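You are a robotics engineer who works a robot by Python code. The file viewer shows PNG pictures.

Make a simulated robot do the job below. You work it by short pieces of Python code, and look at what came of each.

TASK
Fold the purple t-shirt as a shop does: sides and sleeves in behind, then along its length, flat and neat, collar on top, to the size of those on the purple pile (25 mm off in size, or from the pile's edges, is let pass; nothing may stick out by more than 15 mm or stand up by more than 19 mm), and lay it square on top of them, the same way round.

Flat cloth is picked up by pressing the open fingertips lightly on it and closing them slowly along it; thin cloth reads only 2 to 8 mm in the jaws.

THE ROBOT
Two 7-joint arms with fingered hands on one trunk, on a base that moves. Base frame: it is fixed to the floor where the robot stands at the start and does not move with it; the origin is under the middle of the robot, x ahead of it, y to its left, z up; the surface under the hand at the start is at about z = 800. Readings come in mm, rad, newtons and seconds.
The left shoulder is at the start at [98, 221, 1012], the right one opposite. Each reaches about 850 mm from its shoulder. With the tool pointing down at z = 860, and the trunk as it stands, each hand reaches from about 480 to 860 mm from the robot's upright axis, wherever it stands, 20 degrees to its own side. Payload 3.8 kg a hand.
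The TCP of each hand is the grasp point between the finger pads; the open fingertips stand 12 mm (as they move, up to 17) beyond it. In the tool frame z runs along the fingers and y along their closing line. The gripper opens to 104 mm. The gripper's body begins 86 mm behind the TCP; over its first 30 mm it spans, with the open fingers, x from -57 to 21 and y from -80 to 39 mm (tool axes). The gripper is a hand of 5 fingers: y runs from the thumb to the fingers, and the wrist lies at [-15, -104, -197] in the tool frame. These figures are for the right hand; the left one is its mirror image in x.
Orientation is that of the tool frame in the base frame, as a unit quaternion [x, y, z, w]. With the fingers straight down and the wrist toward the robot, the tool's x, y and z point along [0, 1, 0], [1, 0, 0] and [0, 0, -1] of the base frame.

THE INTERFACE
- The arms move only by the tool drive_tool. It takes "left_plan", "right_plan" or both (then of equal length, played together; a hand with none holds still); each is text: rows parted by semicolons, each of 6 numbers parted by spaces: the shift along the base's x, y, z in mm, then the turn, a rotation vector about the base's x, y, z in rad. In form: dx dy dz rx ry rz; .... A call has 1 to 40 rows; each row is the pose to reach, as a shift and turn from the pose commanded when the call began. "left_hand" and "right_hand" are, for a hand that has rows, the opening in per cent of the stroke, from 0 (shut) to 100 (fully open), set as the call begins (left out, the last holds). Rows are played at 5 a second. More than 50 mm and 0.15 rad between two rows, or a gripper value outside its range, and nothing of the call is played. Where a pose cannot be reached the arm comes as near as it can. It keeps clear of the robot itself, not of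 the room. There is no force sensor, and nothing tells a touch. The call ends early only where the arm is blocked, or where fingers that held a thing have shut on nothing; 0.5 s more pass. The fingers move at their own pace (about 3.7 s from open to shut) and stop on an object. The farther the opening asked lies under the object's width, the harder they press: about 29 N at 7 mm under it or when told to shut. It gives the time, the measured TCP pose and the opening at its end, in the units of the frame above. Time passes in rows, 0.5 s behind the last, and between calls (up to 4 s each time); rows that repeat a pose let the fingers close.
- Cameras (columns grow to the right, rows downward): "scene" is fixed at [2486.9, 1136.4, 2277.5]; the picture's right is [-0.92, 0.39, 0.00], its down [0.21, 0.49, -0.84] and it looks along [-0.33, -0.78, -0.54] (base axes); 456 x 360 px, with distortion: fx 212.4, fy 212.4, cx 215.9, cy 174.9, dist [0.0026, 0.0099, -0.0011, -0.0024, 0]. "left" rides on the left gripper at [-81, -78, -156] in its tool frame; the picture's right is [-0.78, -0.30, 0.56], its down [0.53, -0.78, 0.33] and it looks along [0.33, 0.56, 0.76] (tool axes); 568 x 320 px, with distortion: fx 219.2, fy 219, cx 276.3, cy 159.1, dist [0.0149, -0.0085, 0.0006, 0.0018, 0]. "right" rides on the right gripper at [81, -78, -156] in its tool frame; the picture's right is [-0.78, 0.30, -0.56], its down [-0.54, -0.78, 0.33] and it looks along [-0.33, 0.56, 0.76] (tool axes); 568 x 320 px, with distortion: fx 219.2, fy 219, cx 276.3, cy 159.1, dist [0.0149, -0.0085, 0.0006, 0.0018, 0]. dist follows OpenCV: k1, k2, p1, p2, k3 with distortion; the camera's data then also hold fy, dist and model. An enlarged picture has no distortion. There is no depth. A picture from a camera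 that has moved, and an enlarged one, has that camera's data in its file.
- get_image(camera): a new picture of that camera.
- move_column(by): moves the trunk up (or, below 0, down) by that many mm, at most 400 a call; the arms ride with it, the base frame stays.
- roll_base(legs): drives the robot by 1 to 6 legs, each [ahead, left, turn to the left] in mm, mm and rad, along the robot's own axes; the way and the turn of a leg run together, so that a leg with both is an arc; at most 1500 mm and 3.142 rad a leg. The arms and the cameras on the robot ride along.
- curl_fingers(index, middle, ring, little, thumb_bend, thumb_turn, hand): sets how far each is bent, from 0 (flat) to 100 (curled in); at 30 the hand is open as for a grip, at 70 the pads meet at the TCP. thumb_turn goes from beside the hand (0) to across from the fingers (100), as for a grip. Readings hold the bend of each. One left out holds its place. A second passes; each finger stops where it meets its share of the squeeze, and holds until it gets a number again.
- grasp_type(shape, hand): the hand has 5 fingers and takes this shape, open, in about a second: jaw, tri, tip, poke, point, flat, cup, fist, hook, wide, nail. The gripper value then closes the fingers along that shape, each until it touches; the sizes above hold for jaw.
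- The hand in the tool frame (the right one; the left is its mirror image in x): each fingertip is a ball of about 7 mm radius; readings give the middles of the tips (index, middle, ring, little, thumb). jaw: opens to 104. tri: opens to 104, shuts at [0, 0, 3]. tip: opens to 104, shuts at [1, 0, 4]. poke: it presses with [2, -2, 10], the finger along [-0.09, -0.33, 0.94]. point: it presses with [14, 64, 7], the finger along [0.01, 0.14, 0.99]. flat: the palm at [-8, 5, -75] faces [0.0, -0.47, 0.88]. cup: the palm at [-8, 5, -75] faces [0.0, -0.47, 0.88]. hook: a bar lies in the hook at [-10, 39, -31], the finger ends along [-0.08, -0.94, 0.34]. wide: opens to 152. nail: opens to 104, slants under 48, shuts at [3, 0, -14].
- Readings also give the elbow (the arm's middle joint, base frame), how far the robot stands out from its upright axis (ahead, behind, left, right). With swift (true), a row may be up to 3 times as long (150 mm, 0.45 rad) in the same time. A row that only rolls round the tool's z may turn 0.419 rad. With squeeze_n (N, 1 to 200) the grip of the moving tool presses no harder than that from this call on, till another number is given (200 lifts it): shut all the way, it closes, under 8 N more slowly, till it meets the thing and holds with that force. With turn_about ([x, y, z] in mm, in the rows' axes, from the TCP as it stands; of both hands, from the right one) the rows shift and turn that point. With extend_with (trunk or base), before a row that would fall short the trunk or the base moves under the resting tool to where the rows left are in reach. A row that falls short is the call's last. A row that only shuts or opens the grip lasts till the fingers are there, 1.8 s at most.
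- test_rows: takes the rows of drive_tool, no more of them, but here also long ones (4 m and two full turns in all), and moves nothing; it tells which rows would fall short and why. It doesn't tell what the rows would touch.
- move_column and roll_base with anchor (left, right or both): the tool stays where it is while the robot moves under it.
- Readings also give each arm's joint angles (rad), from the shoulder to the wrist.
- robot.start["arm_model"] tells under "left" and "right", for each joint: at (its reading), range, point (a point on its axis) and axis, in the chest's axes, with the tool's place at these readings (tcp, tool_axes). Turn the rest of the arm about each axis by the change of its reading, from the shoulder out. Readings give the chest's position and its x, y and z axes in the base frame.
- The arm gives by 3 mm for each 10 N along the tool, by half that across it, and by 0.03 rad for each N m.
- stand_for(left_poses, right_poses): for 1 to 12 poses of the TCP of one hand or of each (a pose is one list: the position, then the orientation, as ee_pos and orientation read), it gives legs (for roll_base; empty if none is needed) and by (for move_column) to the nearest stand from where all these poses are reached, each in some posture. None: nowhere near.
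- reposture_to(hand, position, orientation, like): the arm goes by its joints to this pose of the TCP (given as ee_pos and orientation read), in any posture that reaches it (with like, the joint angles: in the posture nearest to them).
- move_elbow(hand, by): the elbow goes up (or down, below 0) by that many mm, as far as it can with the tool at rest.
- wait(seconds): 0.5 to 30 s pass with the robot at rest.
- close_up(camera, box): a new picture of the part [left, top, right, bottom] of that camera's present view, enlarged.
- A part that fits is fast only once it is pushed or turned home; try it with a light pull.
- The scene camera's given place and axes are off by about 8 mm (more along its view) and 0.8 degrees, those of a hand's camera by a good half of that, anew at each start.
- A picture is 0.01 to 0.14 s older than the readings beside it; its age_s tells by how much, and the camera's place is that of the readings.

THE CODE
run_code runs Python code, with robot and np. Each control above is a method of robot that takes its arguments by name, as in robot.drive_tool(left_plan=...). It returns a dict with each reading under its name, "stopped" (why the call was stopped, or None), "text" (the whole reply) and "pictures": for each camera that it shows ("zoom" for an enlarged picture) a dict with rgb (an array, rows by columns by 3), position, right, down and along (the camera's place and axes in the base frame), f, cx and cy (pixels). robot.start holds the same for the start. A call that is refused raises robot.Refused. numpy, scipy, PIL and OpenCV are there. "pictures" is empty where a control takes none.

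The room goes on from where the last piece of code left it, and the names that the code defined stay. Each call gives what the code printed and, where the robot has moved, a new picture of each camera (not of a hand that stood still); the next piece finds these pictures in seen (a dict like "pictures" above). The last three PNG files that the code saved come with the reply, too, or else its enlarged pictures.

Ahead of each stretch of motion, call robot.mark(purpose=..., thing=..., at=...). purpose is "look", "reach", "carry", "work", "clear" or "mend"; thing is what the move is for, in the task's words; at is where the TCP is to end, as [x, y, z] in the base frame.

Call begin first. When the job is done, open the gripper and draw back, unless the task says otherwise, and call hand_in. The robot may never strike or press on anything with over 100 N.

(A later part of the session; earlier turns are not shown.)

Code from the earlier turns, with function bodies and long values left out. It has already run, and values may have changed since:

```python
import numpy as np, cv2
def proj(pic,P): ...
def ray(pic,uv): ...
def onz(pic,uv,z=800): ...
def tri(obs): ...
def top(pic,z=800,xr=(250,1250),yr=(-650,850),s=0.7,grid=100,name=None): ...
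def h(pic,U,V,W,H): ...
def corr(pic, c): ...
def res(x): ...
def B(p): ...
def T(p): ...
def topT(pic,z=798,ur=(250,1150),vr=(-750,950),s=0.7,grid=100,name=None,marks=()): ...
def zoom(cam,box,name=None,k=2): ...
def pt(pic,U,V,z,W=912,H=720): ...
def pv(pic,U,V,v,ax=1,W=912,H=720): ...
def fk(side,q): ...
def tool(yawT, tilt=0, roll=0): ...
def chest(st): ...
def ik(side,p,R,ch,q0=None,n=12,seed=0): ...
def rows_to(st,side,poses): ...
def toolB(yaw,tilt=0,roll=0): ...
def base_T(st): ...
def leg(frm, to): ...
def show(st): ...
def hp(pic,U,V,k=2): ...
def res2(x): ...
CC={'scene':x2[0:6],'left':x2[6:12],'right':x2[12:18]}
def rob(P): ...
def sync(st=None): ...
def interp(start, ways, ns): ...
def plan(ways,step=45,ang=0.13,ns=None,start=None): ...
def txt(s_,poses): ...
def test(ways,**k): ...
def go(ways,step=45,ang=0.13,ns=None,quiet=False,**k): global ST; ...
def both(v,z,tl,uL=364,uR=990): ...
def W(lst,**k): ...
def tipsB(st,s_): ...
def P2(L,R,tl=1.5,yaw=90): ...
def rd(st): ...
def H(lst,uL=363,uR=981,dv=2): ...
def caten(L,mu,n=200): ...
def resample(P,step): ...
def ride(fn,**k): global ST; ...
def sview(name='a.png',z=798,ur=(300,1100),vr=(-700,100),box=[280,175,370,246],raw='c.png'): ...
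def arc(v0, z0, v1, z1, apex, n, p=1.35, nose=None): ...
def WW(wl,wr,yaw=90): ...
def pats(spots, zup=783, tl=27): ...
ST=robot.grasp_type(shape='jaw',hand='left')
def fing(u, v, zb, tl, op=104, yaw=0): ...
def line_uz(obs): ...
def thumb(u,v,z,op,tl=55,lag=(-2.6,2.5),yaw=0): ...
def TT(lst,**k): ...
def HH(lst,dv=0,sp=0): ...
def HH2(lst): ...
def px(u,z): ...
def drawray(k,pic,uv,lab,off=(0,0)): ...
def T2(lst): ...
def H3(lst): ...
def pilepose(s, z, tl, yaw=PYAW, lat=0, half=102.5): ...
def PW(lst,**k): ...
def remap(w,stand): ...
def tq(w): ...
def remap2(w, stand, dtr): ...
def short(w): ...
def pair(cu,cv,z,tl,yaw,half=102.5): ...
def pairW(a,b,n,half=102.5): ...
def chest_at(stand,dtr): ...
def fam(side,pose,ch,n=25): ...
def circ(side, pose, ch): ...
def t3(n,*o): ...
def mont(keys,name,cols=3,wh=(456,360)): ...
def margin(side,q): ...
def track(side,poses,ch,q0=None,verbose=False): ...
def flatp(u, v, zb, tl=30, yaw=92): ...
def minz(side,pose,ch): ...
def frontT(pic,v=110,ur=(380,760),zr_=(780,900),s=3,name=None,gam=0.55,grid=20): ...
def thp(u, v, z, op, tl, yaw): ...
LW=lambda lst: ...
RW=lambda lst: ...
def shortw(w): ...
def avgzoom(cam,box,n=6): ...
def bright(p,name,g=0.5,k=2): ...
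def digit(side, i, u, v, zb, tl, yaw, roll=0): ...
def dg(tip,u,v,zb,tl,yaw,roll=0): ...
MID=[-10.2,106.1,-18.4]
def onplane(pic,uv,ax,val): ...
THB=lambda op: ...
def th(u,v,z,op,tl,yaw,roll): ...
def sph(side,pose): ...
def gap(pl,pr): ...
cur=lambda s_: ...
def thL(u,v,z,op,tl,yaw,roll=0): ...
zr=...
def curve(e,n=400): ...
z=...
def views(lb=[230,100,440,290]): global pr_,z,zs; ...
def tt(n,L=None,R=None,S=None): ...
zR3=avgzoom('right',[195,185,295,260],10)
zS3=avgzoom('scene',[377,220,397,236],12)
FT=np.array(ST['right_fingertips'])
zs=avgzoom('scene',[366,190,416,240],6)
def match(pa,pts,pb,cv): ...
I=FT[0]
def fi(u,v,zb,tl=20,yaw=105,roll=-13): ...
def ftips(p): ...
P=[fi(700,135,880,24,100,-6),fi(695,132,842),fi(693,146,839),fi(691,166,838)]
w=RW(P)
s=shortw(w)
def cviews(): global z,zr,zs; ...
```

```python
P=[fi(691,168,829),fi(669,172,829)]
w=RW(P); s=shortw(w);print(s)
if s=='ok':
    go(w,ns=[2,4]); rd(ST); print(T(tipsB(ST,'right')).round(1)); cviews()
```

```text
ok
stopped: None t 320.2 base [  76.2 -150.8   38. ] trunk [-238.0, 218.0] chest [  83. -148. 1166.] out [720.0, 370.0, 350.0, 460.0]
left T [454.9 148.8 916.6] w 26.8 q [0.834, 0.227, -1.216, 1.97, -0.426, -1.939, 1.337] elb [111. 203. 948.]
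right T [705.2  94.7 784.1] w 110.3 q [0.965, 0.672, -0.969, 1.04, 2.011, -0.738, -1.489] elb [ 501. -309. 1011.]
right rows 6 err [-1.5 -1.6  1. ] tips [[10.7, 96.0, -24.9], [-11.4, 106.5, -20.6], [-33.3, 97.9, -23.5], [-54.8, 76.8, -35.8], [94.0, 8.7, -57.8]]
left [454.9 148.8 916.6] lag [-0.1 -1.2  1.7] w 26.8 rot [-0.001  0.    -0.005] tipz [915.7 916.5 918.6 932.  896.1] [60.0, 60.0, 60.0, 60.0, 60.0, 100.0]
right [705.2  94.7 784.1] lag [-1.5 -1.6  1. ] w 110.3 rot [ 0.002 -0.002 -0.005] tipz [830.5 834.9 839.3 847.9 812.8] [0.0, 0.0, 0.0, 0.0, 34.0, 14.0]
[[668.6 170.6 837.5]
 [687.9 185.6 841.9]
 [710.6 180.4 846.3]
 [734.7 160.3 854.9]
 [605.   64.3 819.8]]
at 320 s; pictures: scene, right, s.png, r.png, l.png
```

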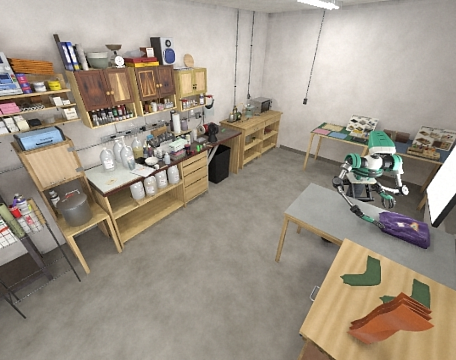

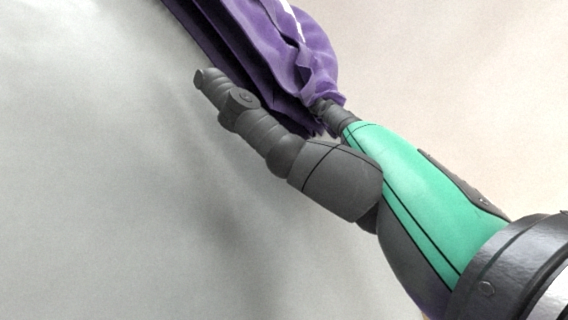

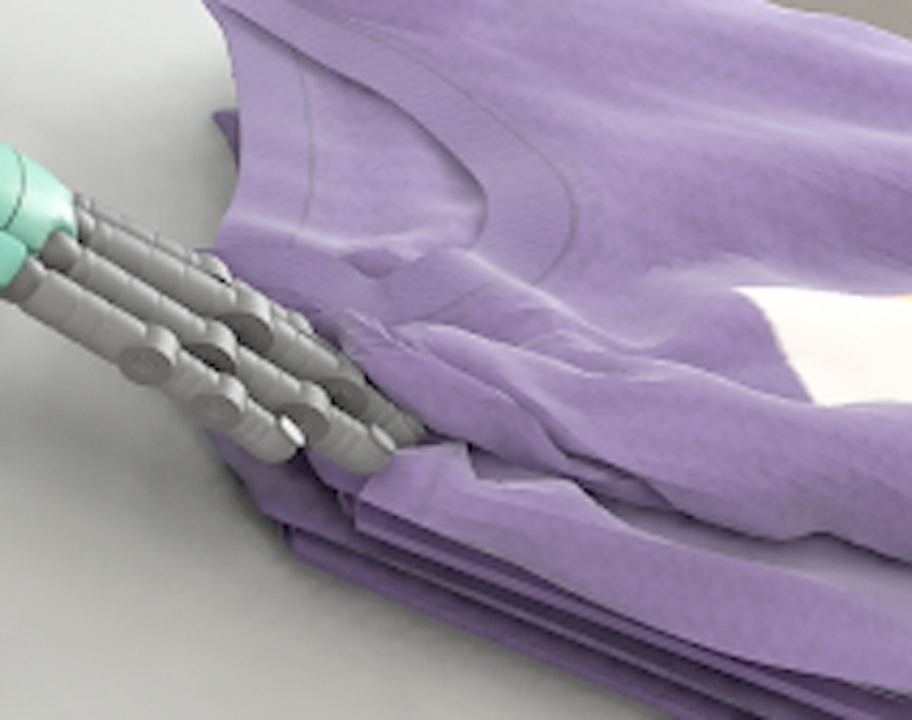

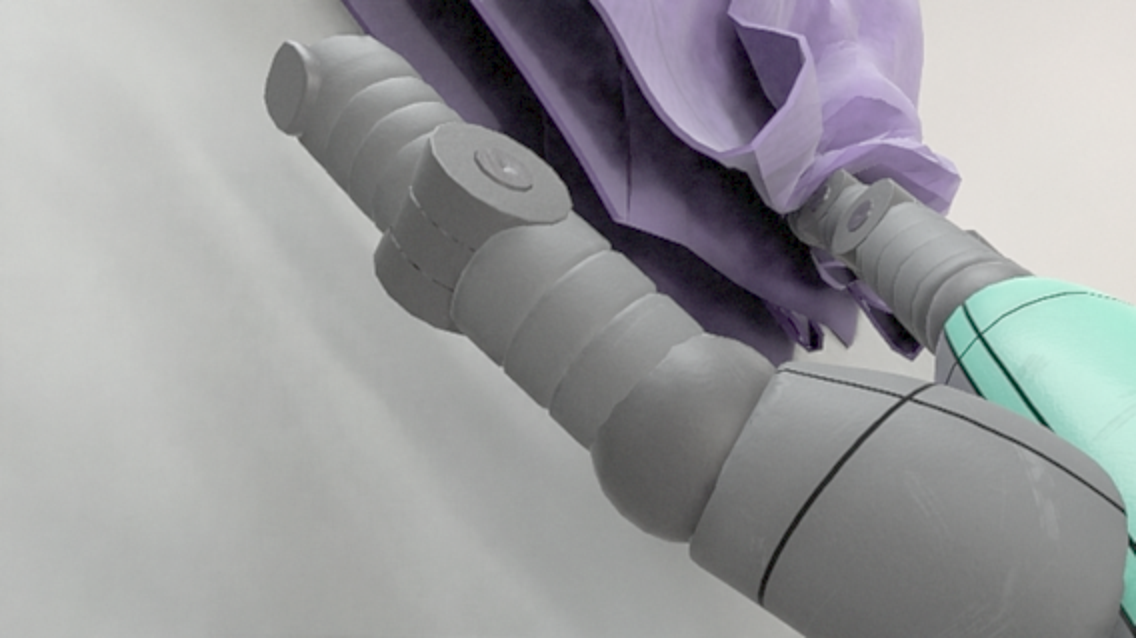

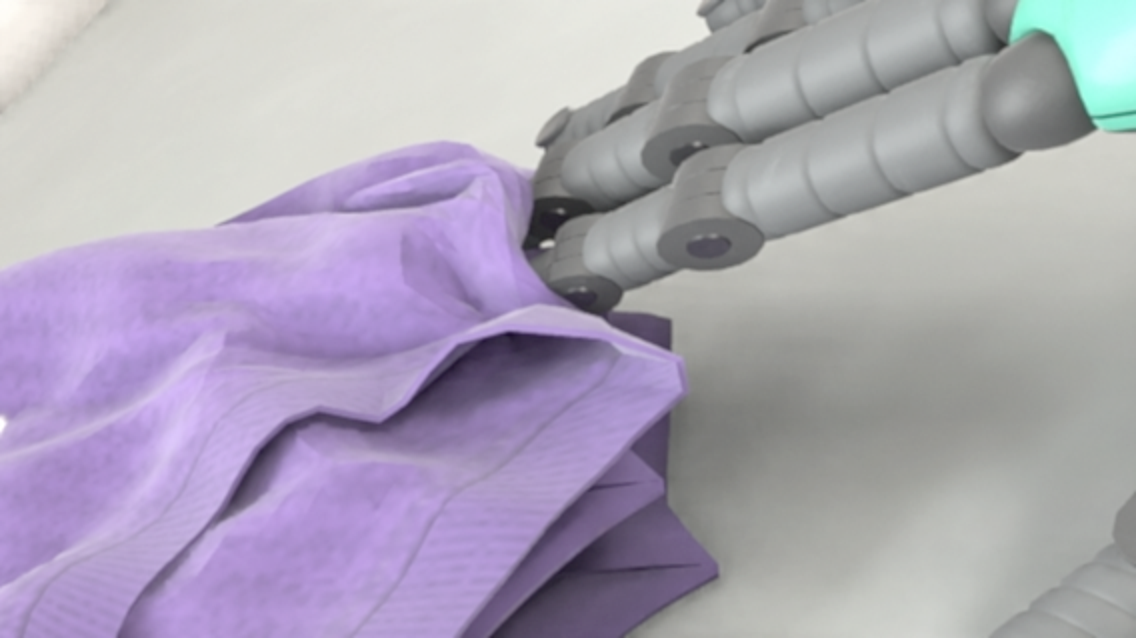

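```python
t3('loop',(zr,(912,355)),(zs,(358,505)))
t3('pile sh',(zr,(850,345)),(zs,(357,530)))
t3('pile sh',(zr,(818,350)),(zs,(357,530)))
t3('sh corner',(zr,(950,212)),(zs,(425,425)))
t3('ctip',(zr,(722,163)),(zs,(198,250)))
zr2=avgzoom('right',[290,105,345,150],8); bright(zr2,'r.png',0.5,k=2)
zS=avgzoom('scene',[374,205,434,252],10); bright(zS,'s.png',0.6,k=2)
```

```text
loop [711. 181. 831.] [0.6 0.6]
pile sh [703. 185. 818.] [1.8 1.8]
pile sh [699. 185. 812.] [0.2 0.2]
sh corner [689. 188. 853.] [2.6 2.6]
ctip [638. 124. 838.] [4.2 4.2]
at 320 s; pictures: r.png, s.png
```

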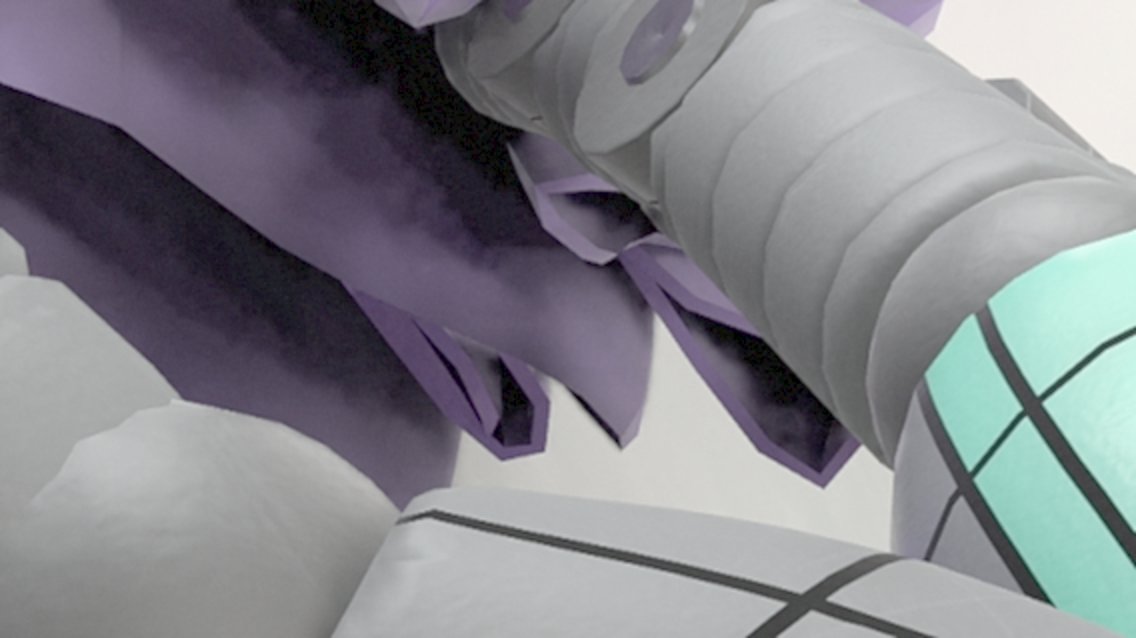

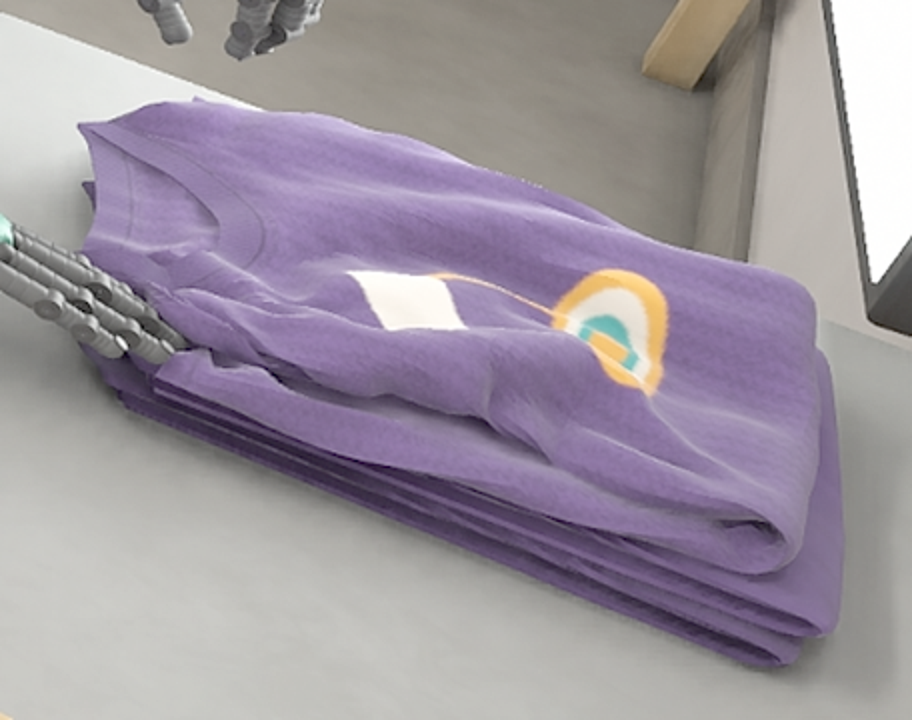

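```python
P=[fi(657,174,829),fi(657,174,829),fi(659,172,838),fi(672,150,842),fi(682,125,850)]
w=RW(P); s=shortw(w);print(s)
if s=='ok':
    go(w,ns=[3,1,2,3,2]); rd(ST); print(T(tipsB(ST,'right')).round(1)); cviews()
```

```text
ok
stopped: None t 322.8 base [  76.2 -150.8   38. ] trunk [-238.0, 218.0] chest [  83. -148. 1166.] out [700.0, 370.0, 350.0, 490.0]
left T [455.  148.7 916.6] w 26.8 q [0.834, 0.227, -1.216, 1.97, -0.426, -1.939, 1.337] elb [111. 203. 947.]
right T [718.6  47.5 805. ] w 110.2 q [0.935, 0.812, -0.939, 1.141, 2.063, -0.785, -1.494] elb [ 504. -347. 1024.]
right rows 11 err [-1.1 -1.8  0.9] tips [[10.7, 96.0, -24.9], [-11.2, 106.0, -18.6], [-33.3, 97.9, -23.5], [-54.8, 76.8, -35.8], [94.0, 8.7, -57.8]]
left [455.  148.7 916.6] lag [-0.  -1.3  1.7] w 26.8 rot [-0.001  0.    -0.005] tipz [915.7 916.5 918.6 932.  896.1] [60.0, 60.0, 60.0, 60.0, 60.0, 100.0]
right [718.6  47.5 805. ] lag [-1.1 -1.8  0.9] w 110.2 rot [ 0.002 -0.003 -0.002] tipz [851.4 853.8 860.2 868.8 833.7] [0.0, 0.0, 0.0, 0.0, 34.0, 14.0]
[[681.7 123.2 858.4]
 [701.2 138.5 860.8]
 [723.7 133.2 867.2]
 [747.8 113.1 875.8]
 [618.4  16.8 840.7]]
at 323 s; pictures: scene, right, s.png, r.png, l.png
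```

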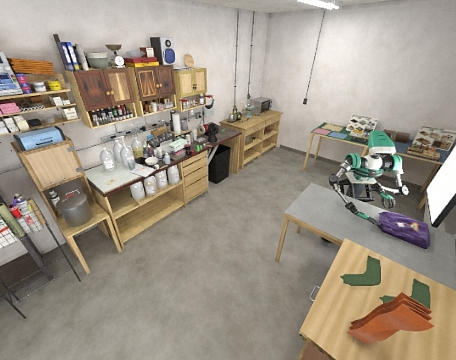

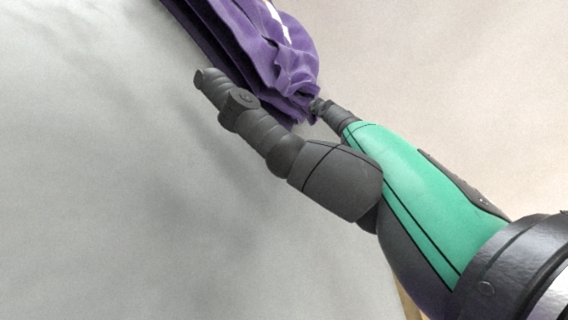

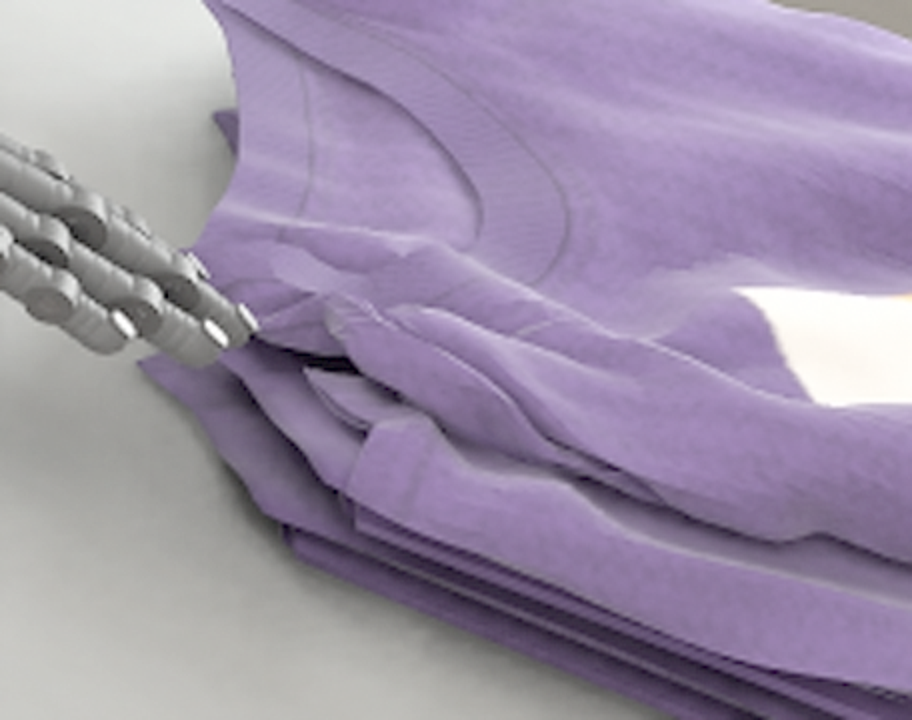

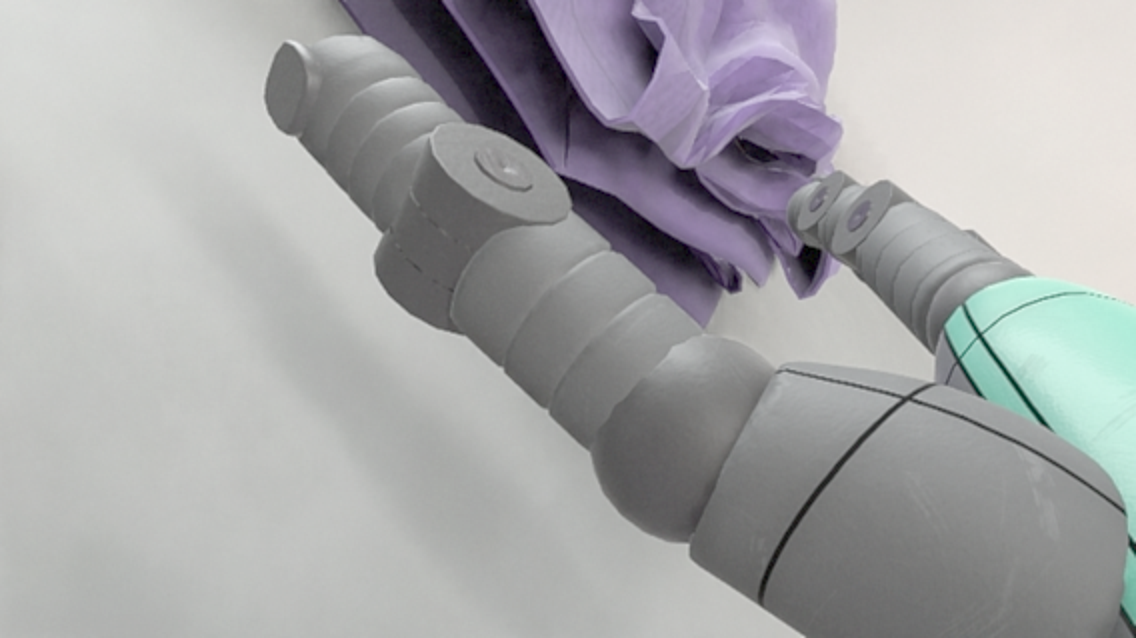

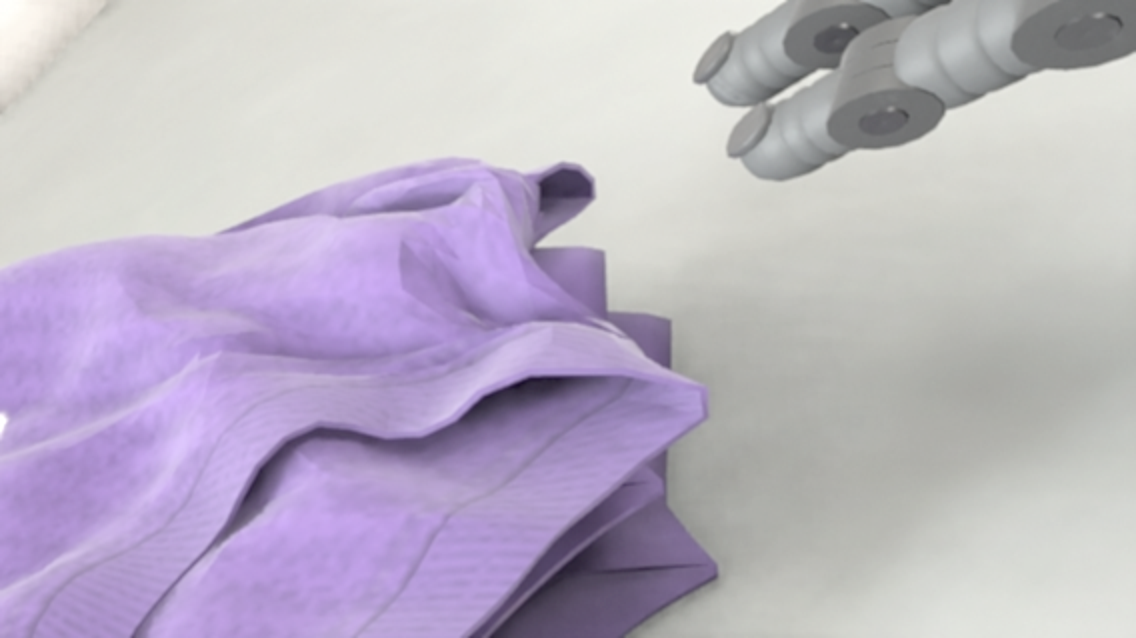

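```python
t3('loop',(zr,(803,297)),(zs,(345,495)))
t3('loop L',(z,(593,185)),(zs,(345,495)))
t3('pile sh',(zr,(762,287)),(zs,(340,490)))
t3('pile sh L',(z,(604,250)),(zs,(340,490)))
t3('flapc',(zr,(697,170)),(zs,(305,370)))
t3('ctip',(zr,(612,125)),(zs,(187,252)))
t3('sh corner',(zr,(840,125)),(zs,(420,395)))
zr2=avgzoom('right',[255,60,345,150],8); bright(zr2,'r.png',0.5,k=2)
zS=avgzoom('scene',[374,205,434,252],10); bright(zS,'s.png',0.6,k=2)
for a in [(147,372),(250,420),(330,450),(400,468),(500,497),(580,522),(650,547),(750,573)]: print(a,onplane(zS,hp(0,*a),2,832).round(0))
```

```text
loop [708. 177. 828.] [1.1 1.1]
loop L [717. 181. 839.] [4.8 4.8]
pile sh [699. 176. 821.] [2. 2.]
pile sh L [706. 178. 830.] [2. 2.]
flapc [660. 159. 830.] [1.6 1.6]
ctip [636. 122. 833.] [4.9 4.9]
sh corner [678. 185. 857.] [4.1 4.1]
(147, 372) [709. 176. 832.]
(250, 420) [713. 227. 832.]
(330, 450) [710. 264. 832.]
(400, 468) [700. 295. 832.]
(500, 497) [689. 339. 832.]
(580, 522) [681. 374. 832.]
(650, 547) [678. 405. 832.]
(750, 573) [664. 447. 832.]
at 323 s; pictures: r.png, s.png
```

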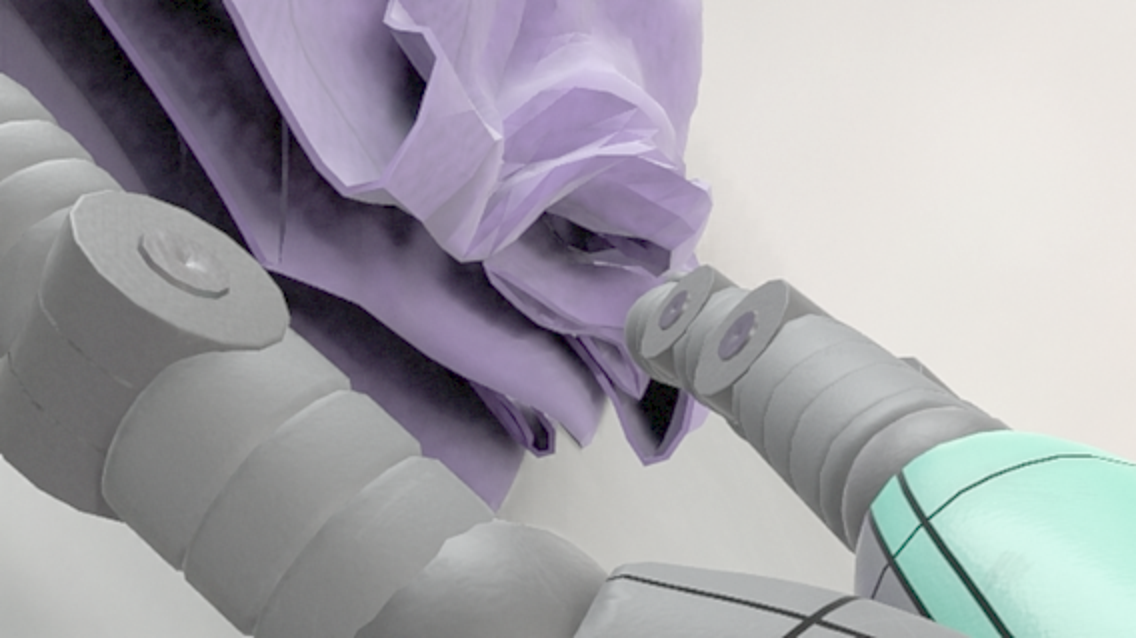

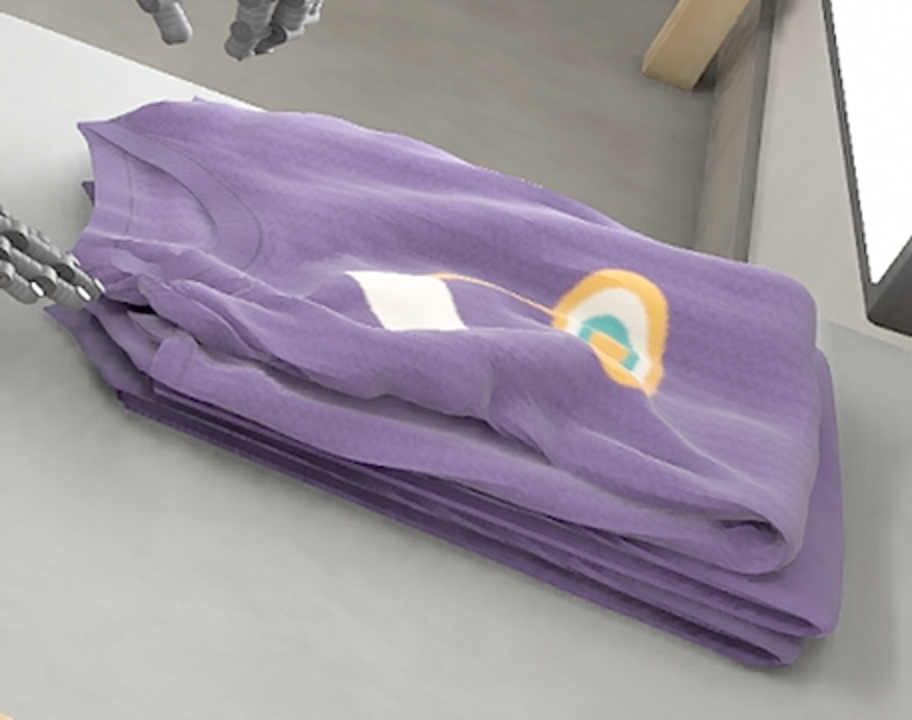

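```python
MIDL=np.array(MID)*[-1,1,1]
def PP(lst): return [(np.array(e[:3],float),tool(e[4],e[3],e[5] if len(e)>5 else 0)) for e in lst]
Rs=[dg(MID,660,260,900,19,85),dg(MID,625,420,850,19,70),dg(MID,660,455,840,19,70),dg(MID,670,330,840,27,85),dg(MID,680,230,840,27,90),(680,180,860,36,92,4),(690,180,920,36,92,4),(640,445,850,20,90),(620,470,830,0,94)]
Ls=[(455,200,930,28,55),dg(MIDL,470,260,845,27,50),dg(MIDL,460,450,845,27,50),dg(MIDL,550,460,845,27,45),(480,450,830,0,70)]
for st in [(83,33,57),(83,-20,52),(83,-60,50),(83,0,62)]:
    ch=chest_at(st,0); print(st)
    print(' R',track('right',PP(Rs),ch)[0]); print(' L',track('left',PP(Ls),ch)[0])
```

```text
(83, 33, 57)
 R [(0, 0.14, [513, -246, 1180]), (4, 0.0, [588, -64, 1178]), (0, 0.0, [587, -22, 1180]), (0, 0.12, [568, -155, 1144]), (0, 0.3, [535, -218, 1143]), (0, 0.43, [535, -219, 1146]), (0, 0.64, [521, -237, 1153]), (0, 0.3, [583, 7, 1169]), (0, 0.11, [547, 98, 1191])]
 L [(0, 0.1, [103, 258, 938]), (0, 0.31, [41, 268, 903]), (0, 0.67, [-22, 368, 932]), (0, 0.48, [40, 358, 949]), (0, 0.28, [103, 352, 991])]
(83, -20, 52)
 R [(0, 0.6, [535, -277, 1143]), (6, 0.0, [570, -50, 1195]), (1, 0.0, [559, -13, 1188]), (0, 0.11, [578, -153, 1150]), (0, 0.13, [558, -233, 1144]), (0, 0.15, [559, -230, 1155]), (0, 0.15, [548, -256, 1160]), (0, 1.01, [548, -24, 1070]), (0, 0.4, [484, 86, 1093])]
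 L [(0, 0.14, [100, 254, 938]), (0, 0.38, [34, 260, 905]), (0, 0.72, [-28, 349, 946]), (0, 0.63, [37, 340, 958]), (0, 0.44, [103, 336, 1002])]
(83, -60, 50)
 R [(0, 0.69, [541, -295, 1103]), (0, 0.92, [512, -151, 978]), (0, 0.97, [511, -109, 986]), (0, 1.05, [493, -222, 963]), (0, 0.99, [472, -283, 968]), (0, 0.89, [486, -255, 968]), (0, 0.9, [504, -260, 991]), (0, 0.62, [484, -1, 1028]), (26, 0.16, [441, 71, 1097])]
 L [(0, 0.15, [96, 256, 952]), (0, 0.4, [32, 258, 919]), (0, 0.74, [-30, 335, 967]), (0, 0.72, [37, 325, 975]), (0, 0.52, [103, 318, 1018])]
(83, 0, 62)
 R [(0, 0.15, [527, -251, 1182]), (6, 0.0, [595, -65, 1174]), (2, 0.0, [591, -21, 1180]), (0, 0.13, [578, -160, 1142]), (0, 0.36, [548, -222, 1147]), (0, 0.52, [547, -224, 1151]), (0, 0.74, [534, -243, 1164]), (0, 0.27, [586, 6, 1170]), (0, 0.11, [547, 95, 1186])]
 L [(0, 0.13, [92, 256, 959]), (0, 0.32, [34, 260, 921]), (0, 0.64, [-27, 347, 958]), (0, 0.42, [38, 332, 974]), (0, 0.2, [103, 320, 1024])]
at 323 s; pictures: none, as the robot has not moved
```

```python
robot.mark(purpose='reach',thing='purple t-shirt, folded end',at=B(np.array([640,330,870.])).tolist())
w={**RW([dg(MID,700,170,925,17,85,-4)]),**LW([(480,125,935,28,45)])}
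s=shortw(w);print(s)
if s=='ok':
    go(w,quiet=True)
    lg=leg(base_T(ST),(80,-30,50));print(lg)
    ride(robot.roll_base,legs=[lg]); rd(ST)
    zS=avgzoom('scene',[366,190,436,248],8); bright(zS,'s.png',0.6,k=2)
    pl_=corr(robot.get_image(camera='left')['pictures']['left'],CC['left'])
    pr_=corr(robot.get_image(camera='right')['pictures']['right'],CC['right'])
    bright(pl_,'l.png',0.7); bright(pr_,'r.png',0.6)
```

```text
ok
[86.77559265014865, 84.47774187705772, 0.2100156219877698]
stopped: None t 326.0 base [ 79.4 -31.4  49.8] trunk [-239.0, 218.0] chest [  85.  -25. 1167.] out [710.0, 380.0, 340.0, 520.0]
left T [415.7 324.1 935.5] w 26.8 q [0.866, 0.262, -1.201, 2.039, -0.314, -1.759, 1.222] elb [ 35. 333. 956.]
right T [623.9 316.2 883.2] w 110.2 q [1.176, 0.983, -1.211, 1.552, 1.62, -0.576, -0.49] elb [ 560. -158. 1079.]
[]
left [415.7 324.1 935.5] lag [ 0.2 -0.7  1.3] w 26.8 rot [ 0.     0.006 -0.001] tipz [934.5 935.4 937.5 951.1 915.1] [60.0, 60.0, 60.0, 60.0, 60.0, 100.0]
right [623.9 316.2 883.2] lag [-0.7 -1.7  1.2] w 110.2 rot [ 0.001 -0.002 -0.005] tipz [927.2 925.6 929.4 936.4 927.5] [0.0, 0.0, 0.0, 0.0, 34.0, 14.0]
at 326 s; pictures: scene, right, left, s.png, l.png, r.png
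```

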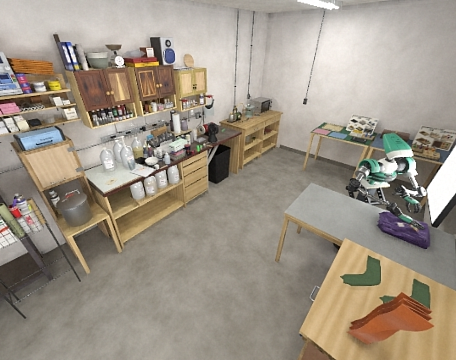

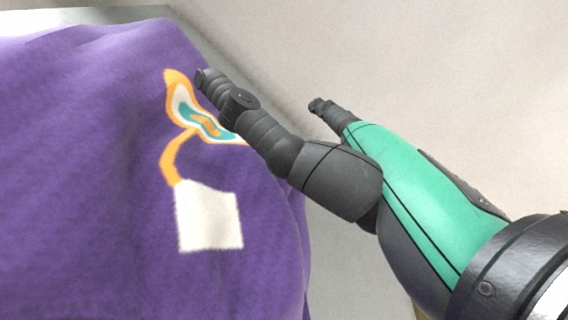

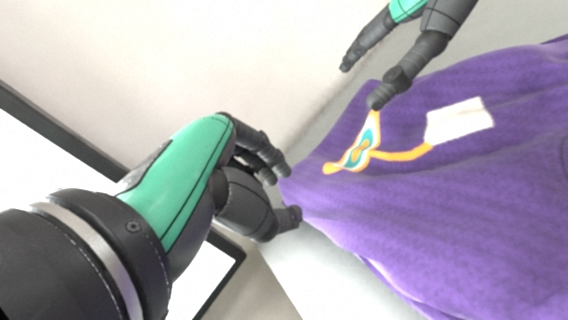

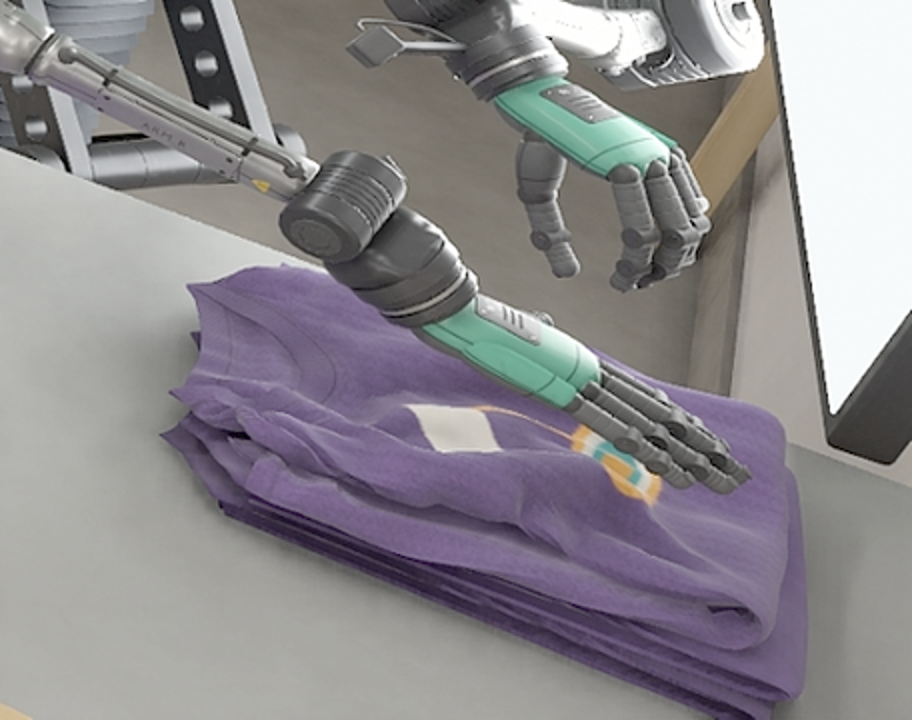

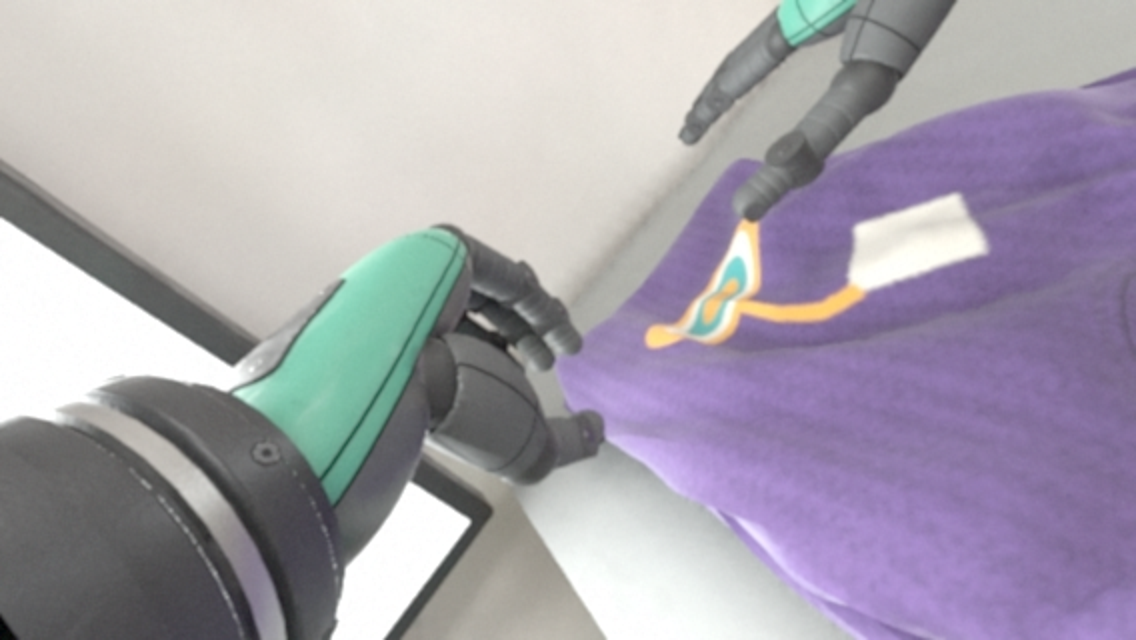

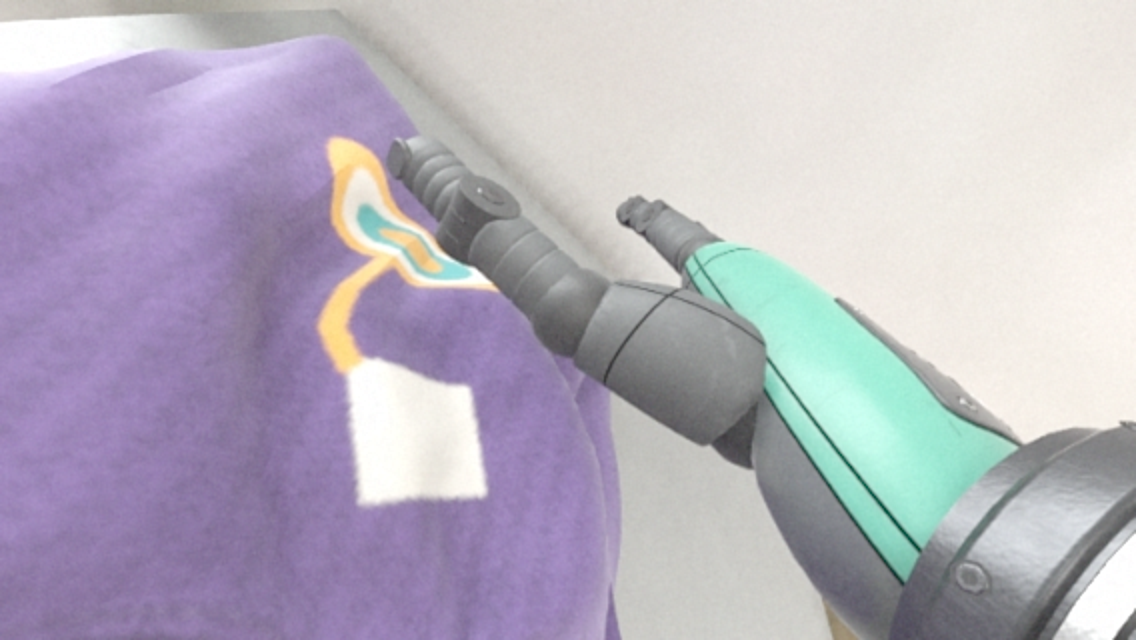

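```python
robot.mark(purpose='work',thing='purple t-shirt, smooth the folded end',at=B(np.array([640,360,795.])).tolist())
ride(robot.grasp_type,shape='flat',hand='left')
ride(robot.grasp_type,shape='flat',hand='right')
print(ST['left_fingertips'],ST['right_fingertips'])
FR=np.array([[11.6,96,-24.6],[-10.9,105.7,-19.1],[-33.3,97.9,-23.5],[-54.8,76.8,-35.8],[45.3,53.3,-45.6]]); FL=FR*[-1,1,1]
def fR(u,v,zb,tl,yaw,roll=0): return dg(FR[1],u,v,zb,tl,yaw,roll)
def fL(u,v,zb,tl,yaw,roll=0): return dg(FL[1],u,v,zb,tl,yaw,roll)
def tp(p,F):
    R=tool(p[4],p[3],p[5]); return (np.array(p[:3])+T(F@R.T)).round(0).astype(int).tolist()
pr=[fR(625,425,880,17,82),fR(628,432,838,17,80),fR(645,445,837,17,80)]
pl=[fL(458,425,895,17,62),fL(458,436,847,17,62),fL(458,440,846,17,62)]
for a,b in zip(pl,pr): print(tp(a,FL),tp(b,FR),gap(a,b))
print(shortw({**LW(pl),**RW(pr)}))
print(track('left',PP(pl),chest(ST))[0],track('right',PP(pr),chest(ST))[0])
```

```text
stopped: None t 326.9 base [ 79.4 -31.9  49.8] trunk [-239.0, 218.0] chest [  85.  -27. 1167.] out [710.0, 380.0, 340.0, 520.0]
left T [416.1 322.  936.4] w 96.0 q [0.866, 0.262, -1.201, 2.039, -0.314, -1.759, 1.22] elb [ 35. 333. 956.]
right T [624.5 314.  883.8] w 110.2 q [1.176, 0.983, -1.211, 1.552, 1.62, -0.576, -0.49] elb [ 561. -159. 1079.]
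[]
stopped: None t 327.8 base [ 79.4 -31.9  49.8] trunk [-239.0, 218.0] chest [  85.  -27. 1167.] out [710.0, 380.0, 340.0, 520.0]
left T [416.1 322.1 936.2] w 0.0 q [0.866, 0.262, -1.201, 2.039, -0.314, -1.759, 1.22] elb [ 35. 333. 956.]
right T [624.5 314.1 883.8] w 0.0 q [1.176, 0.983, -1.211, 1.552, 1.62, -0.576, -0.49] elb [ 561. -159. 1079.]
[]
[[-12.7, 96.4, -23.7], [10.9, 106.3, -20.3], [32.8, 96.5, -23.9], [54.4, 72.8, -32.6], [-42.1, 56.2, -47.2]] [[10.7, 96.0, -24.9], [-11.2, 106.0, -18.6], [-33.3, 97.9, -23.5], [-54.8, 76.8, -35.8], [42.3, 56.2, -46.3]]
Traceback (most recent call last):
  File "code187", line 12, in <module>
    for a,b in zip(pl,pr): print(tp(a,FL),tp(b,FR),gap(a,b))
                                                   ~~~^^^^^
  File "code146", line 6, in gap
    return min((np.linalg.norm(a-b)-ra-rb,i,j) for i,(a,ra) in enumerate(sph('left',pl)) for j,(b,rb) in enumerate(sph('right',pr)))
                                                                         ~~~^^^^^^^^^^^
  File "code146", line 4, in sph
    m=np.array([1 if side=='right' else -1,1,1]);return [(np.array(pose[0])+T(pose[1]@(np.array(c)*m)),r) for c,r in SPH]
                                                                              ~~~~~~~^^~~~~~~~~~~~~~~
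ValueError: matmul: Input operand 0 does not have enough dimensions (has 0, gufunc core with signature (n?,k),(k,m?)->(n?,m?) requires 1)
at 328 s; pictures: scene, right, left
```

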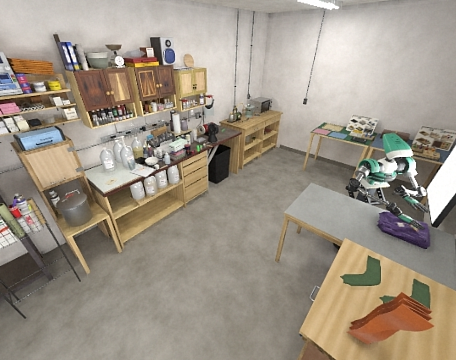

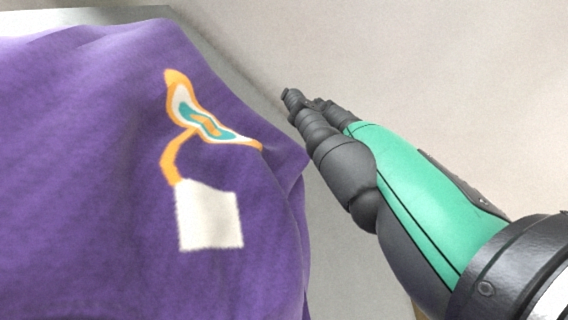

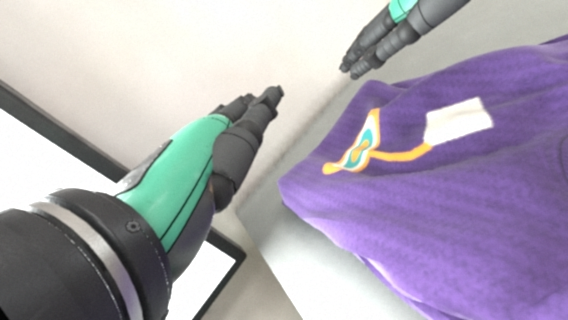

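```python
def gp(a,b): return np.round(gap(PP([a])[0],PP([b])[0]),0)
for a,b in zip(pl,pr): print(tp(a,FL),tp(b,FR),gp(a,b))
print(shortw({**LW(pl),**RW(pr)}))
print(track('left',PP(pl),chest(ST))[0],track('right',PP(pr),chest(ST))[0])
zL=avgzoom('left',[260,40,560,260],6); bright(zL,'l.png',0.9,k=2)
zR=avgzoom('right',[60,0,340,230],6); bright(zR,'r.png',0.7,k=2)
zS=avgzoom('scene',[374,205,434,252],10); bright(zS,'s.png',0.6,k=2)
```

```text
[[473, 405, 904], [458, 425, 902], [434, 428, 904], [404, 417, 910], [480, 348, 912]] [[601, 417, 889], [625, 425, 887], [646, 413, 889], [664, 387, 895], [561, 376, 897]] [19. 18. 18.]
[[473, 416, 856], [458, 436, 854], [434, 439, 856], [404, 428, 862], [480, 359, 864]] [[604, 425, 847], [628, 432, 845], [649, 419, 847], [666, 392, 853], [563, 385, 855]] [15. 18. 18.]
[[473, 420, 855], [458, 440, 853], [434, 443, 855], [404, 432, 861], [480, 363, 863]] [[621, 438, 846], [645, 445, 844], [666, 432, 846], [683, 405, 852], [580, 398, 854]] [34. 18. 18.]
ok
[(0, 0.33, [34, 314, 940]), (0, 0.45, [22, 310, 933]), (0, 0.46, [21, 312, 933])] [(0, 0.91, [546, -149, 1040]), (0, 1.0, [536, -136, 1019]), (0, 1.11, [536, -119, 1021])]
at 328 s; pictures: scene, l.png, r.png, s.png
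```

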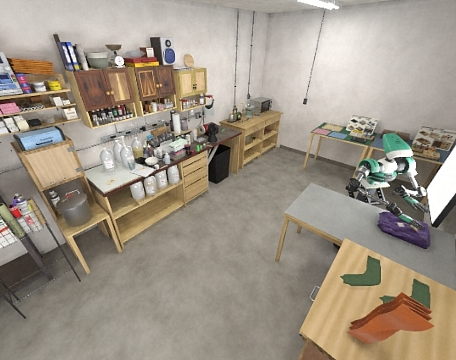

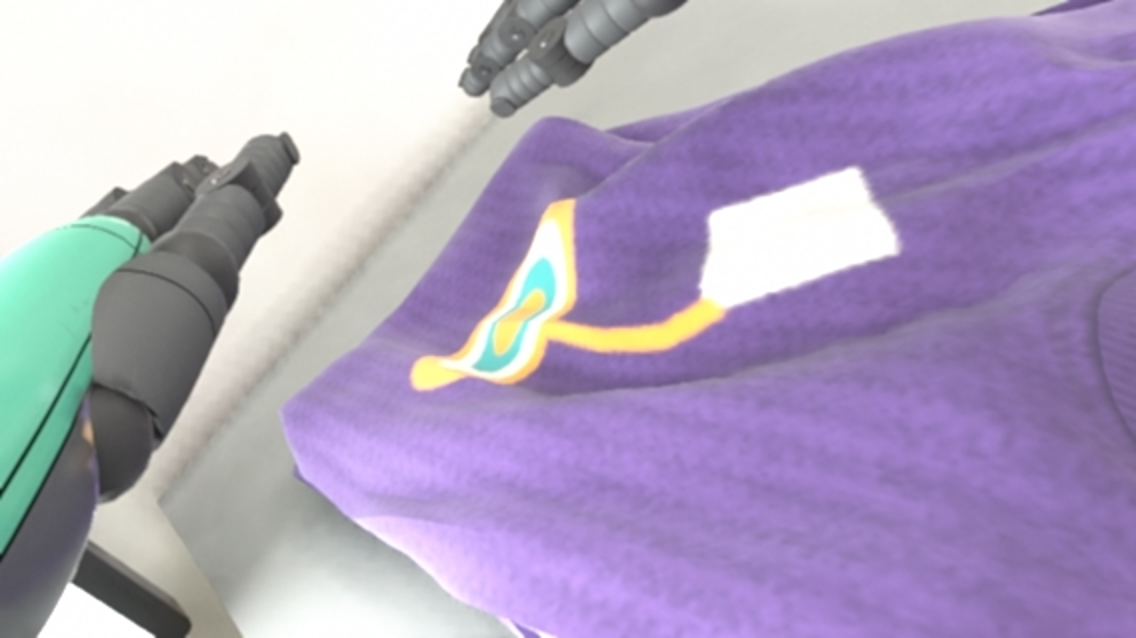

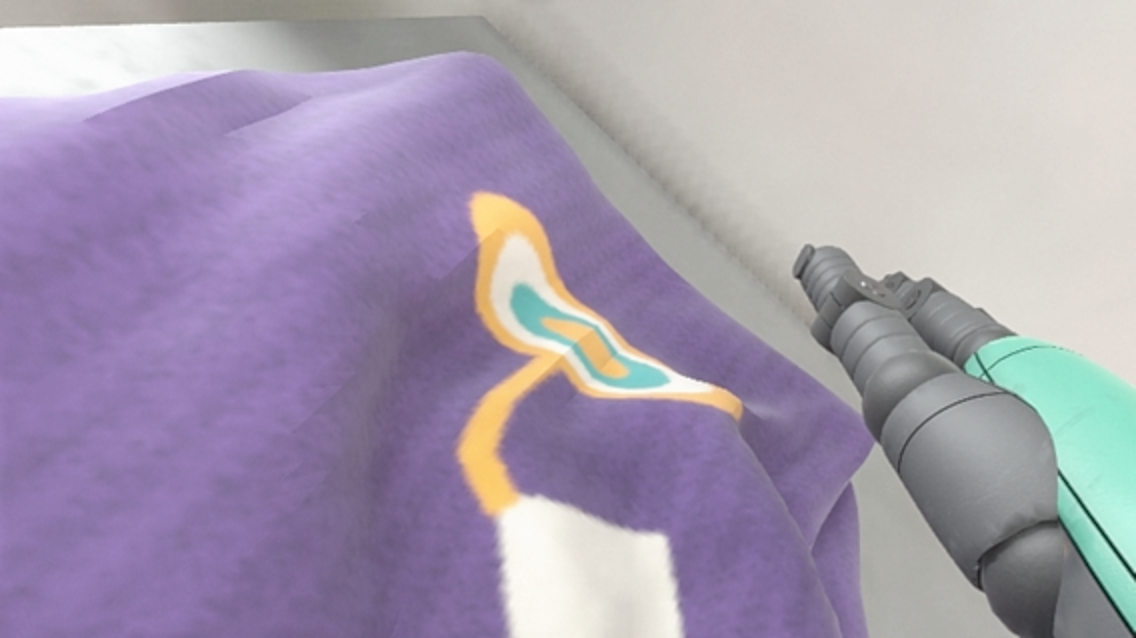

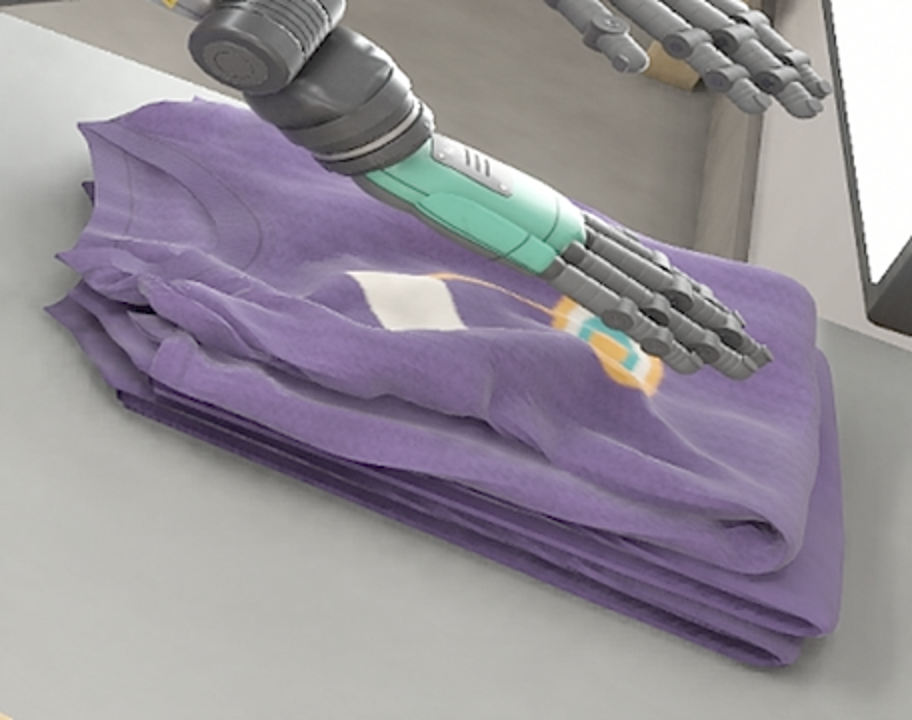

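```python
t3('print far',(zL,(575,200)),(zR,(742,405)))
t3('print far RS',(zS,(655,392)),(zR,(742,405)))
t3('print near',(zL,(412,372)),(zR,(485,192)))
t3('near nose',(zL,(283,410)),(zR,(468,50)))
t3('far nose',(zL,(545,118)),(zR,(872,425)))
t3('string',(zL,(548,330)),(zR,(560,355)))
t3('string2',(zL,(670,338)),(zR,(465,455)))
t3('d1',(zL,(712,208)),(zR,(668,535)))
pr=[fR(628,425,880,17,86),fR(630,432,838,17,85),fR(647,445,837,17,85)]
pl=[fL(462,425,895,17,54),fL(462,436,847,17,54),fL(462,440,846,17,54)]
for a,b in zip(pl,pr): print(tp(a,FL),tp(b,FR),gp(a,b))
print(shortw({**LW(pl),**RW(pr)}))
```

```text
print far [587. 365. 879.] [2.3 2.3]
print far RS [590. 384. 867.] [3.8 3.8]
print near [479. 372. 876.] [7.6 7.6]
near nose [434. 424. 882.] [8.4 8.4]
far nose [650. 426. 881.] [4.8 4.8]
string [529. 350. 857.] [3.4 3.4]
string2 [531. 293. 863.] [4.5 4.5]
d1 [586. 305. 871.] [4.4 4.4]
[[474, 403, 904], [462, 425, 902], [439, 431, 904], [407, 424, 910], [473, 345, 912]] [[605, 416, 889], [628, 425, 887], [650, 415, 889], [670, 389, 895], [568, 371, 897]] [58. 18. 18.]
[[474, 414, 856], [462, 436, 854], [439, 442, 856], [407, 435, 862], [473, 356, 864]] [[607, 423, 847], [630, 432, 845], [652, 421, 847], [671, 396, 853], [569, 379, 855]] [56. 18. 18.]
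[[474, 418, 855], [462, 440, 853], [439, 446, 855], [407, 439, 861], [473, 360, 863]] [[624, 436, 846], [647, 445, 844], [669, 434, 846], [688, 409, 852], [586, 392, 854]] [74. 18. 18.]
ok
at 328 s; pictures: scene
```

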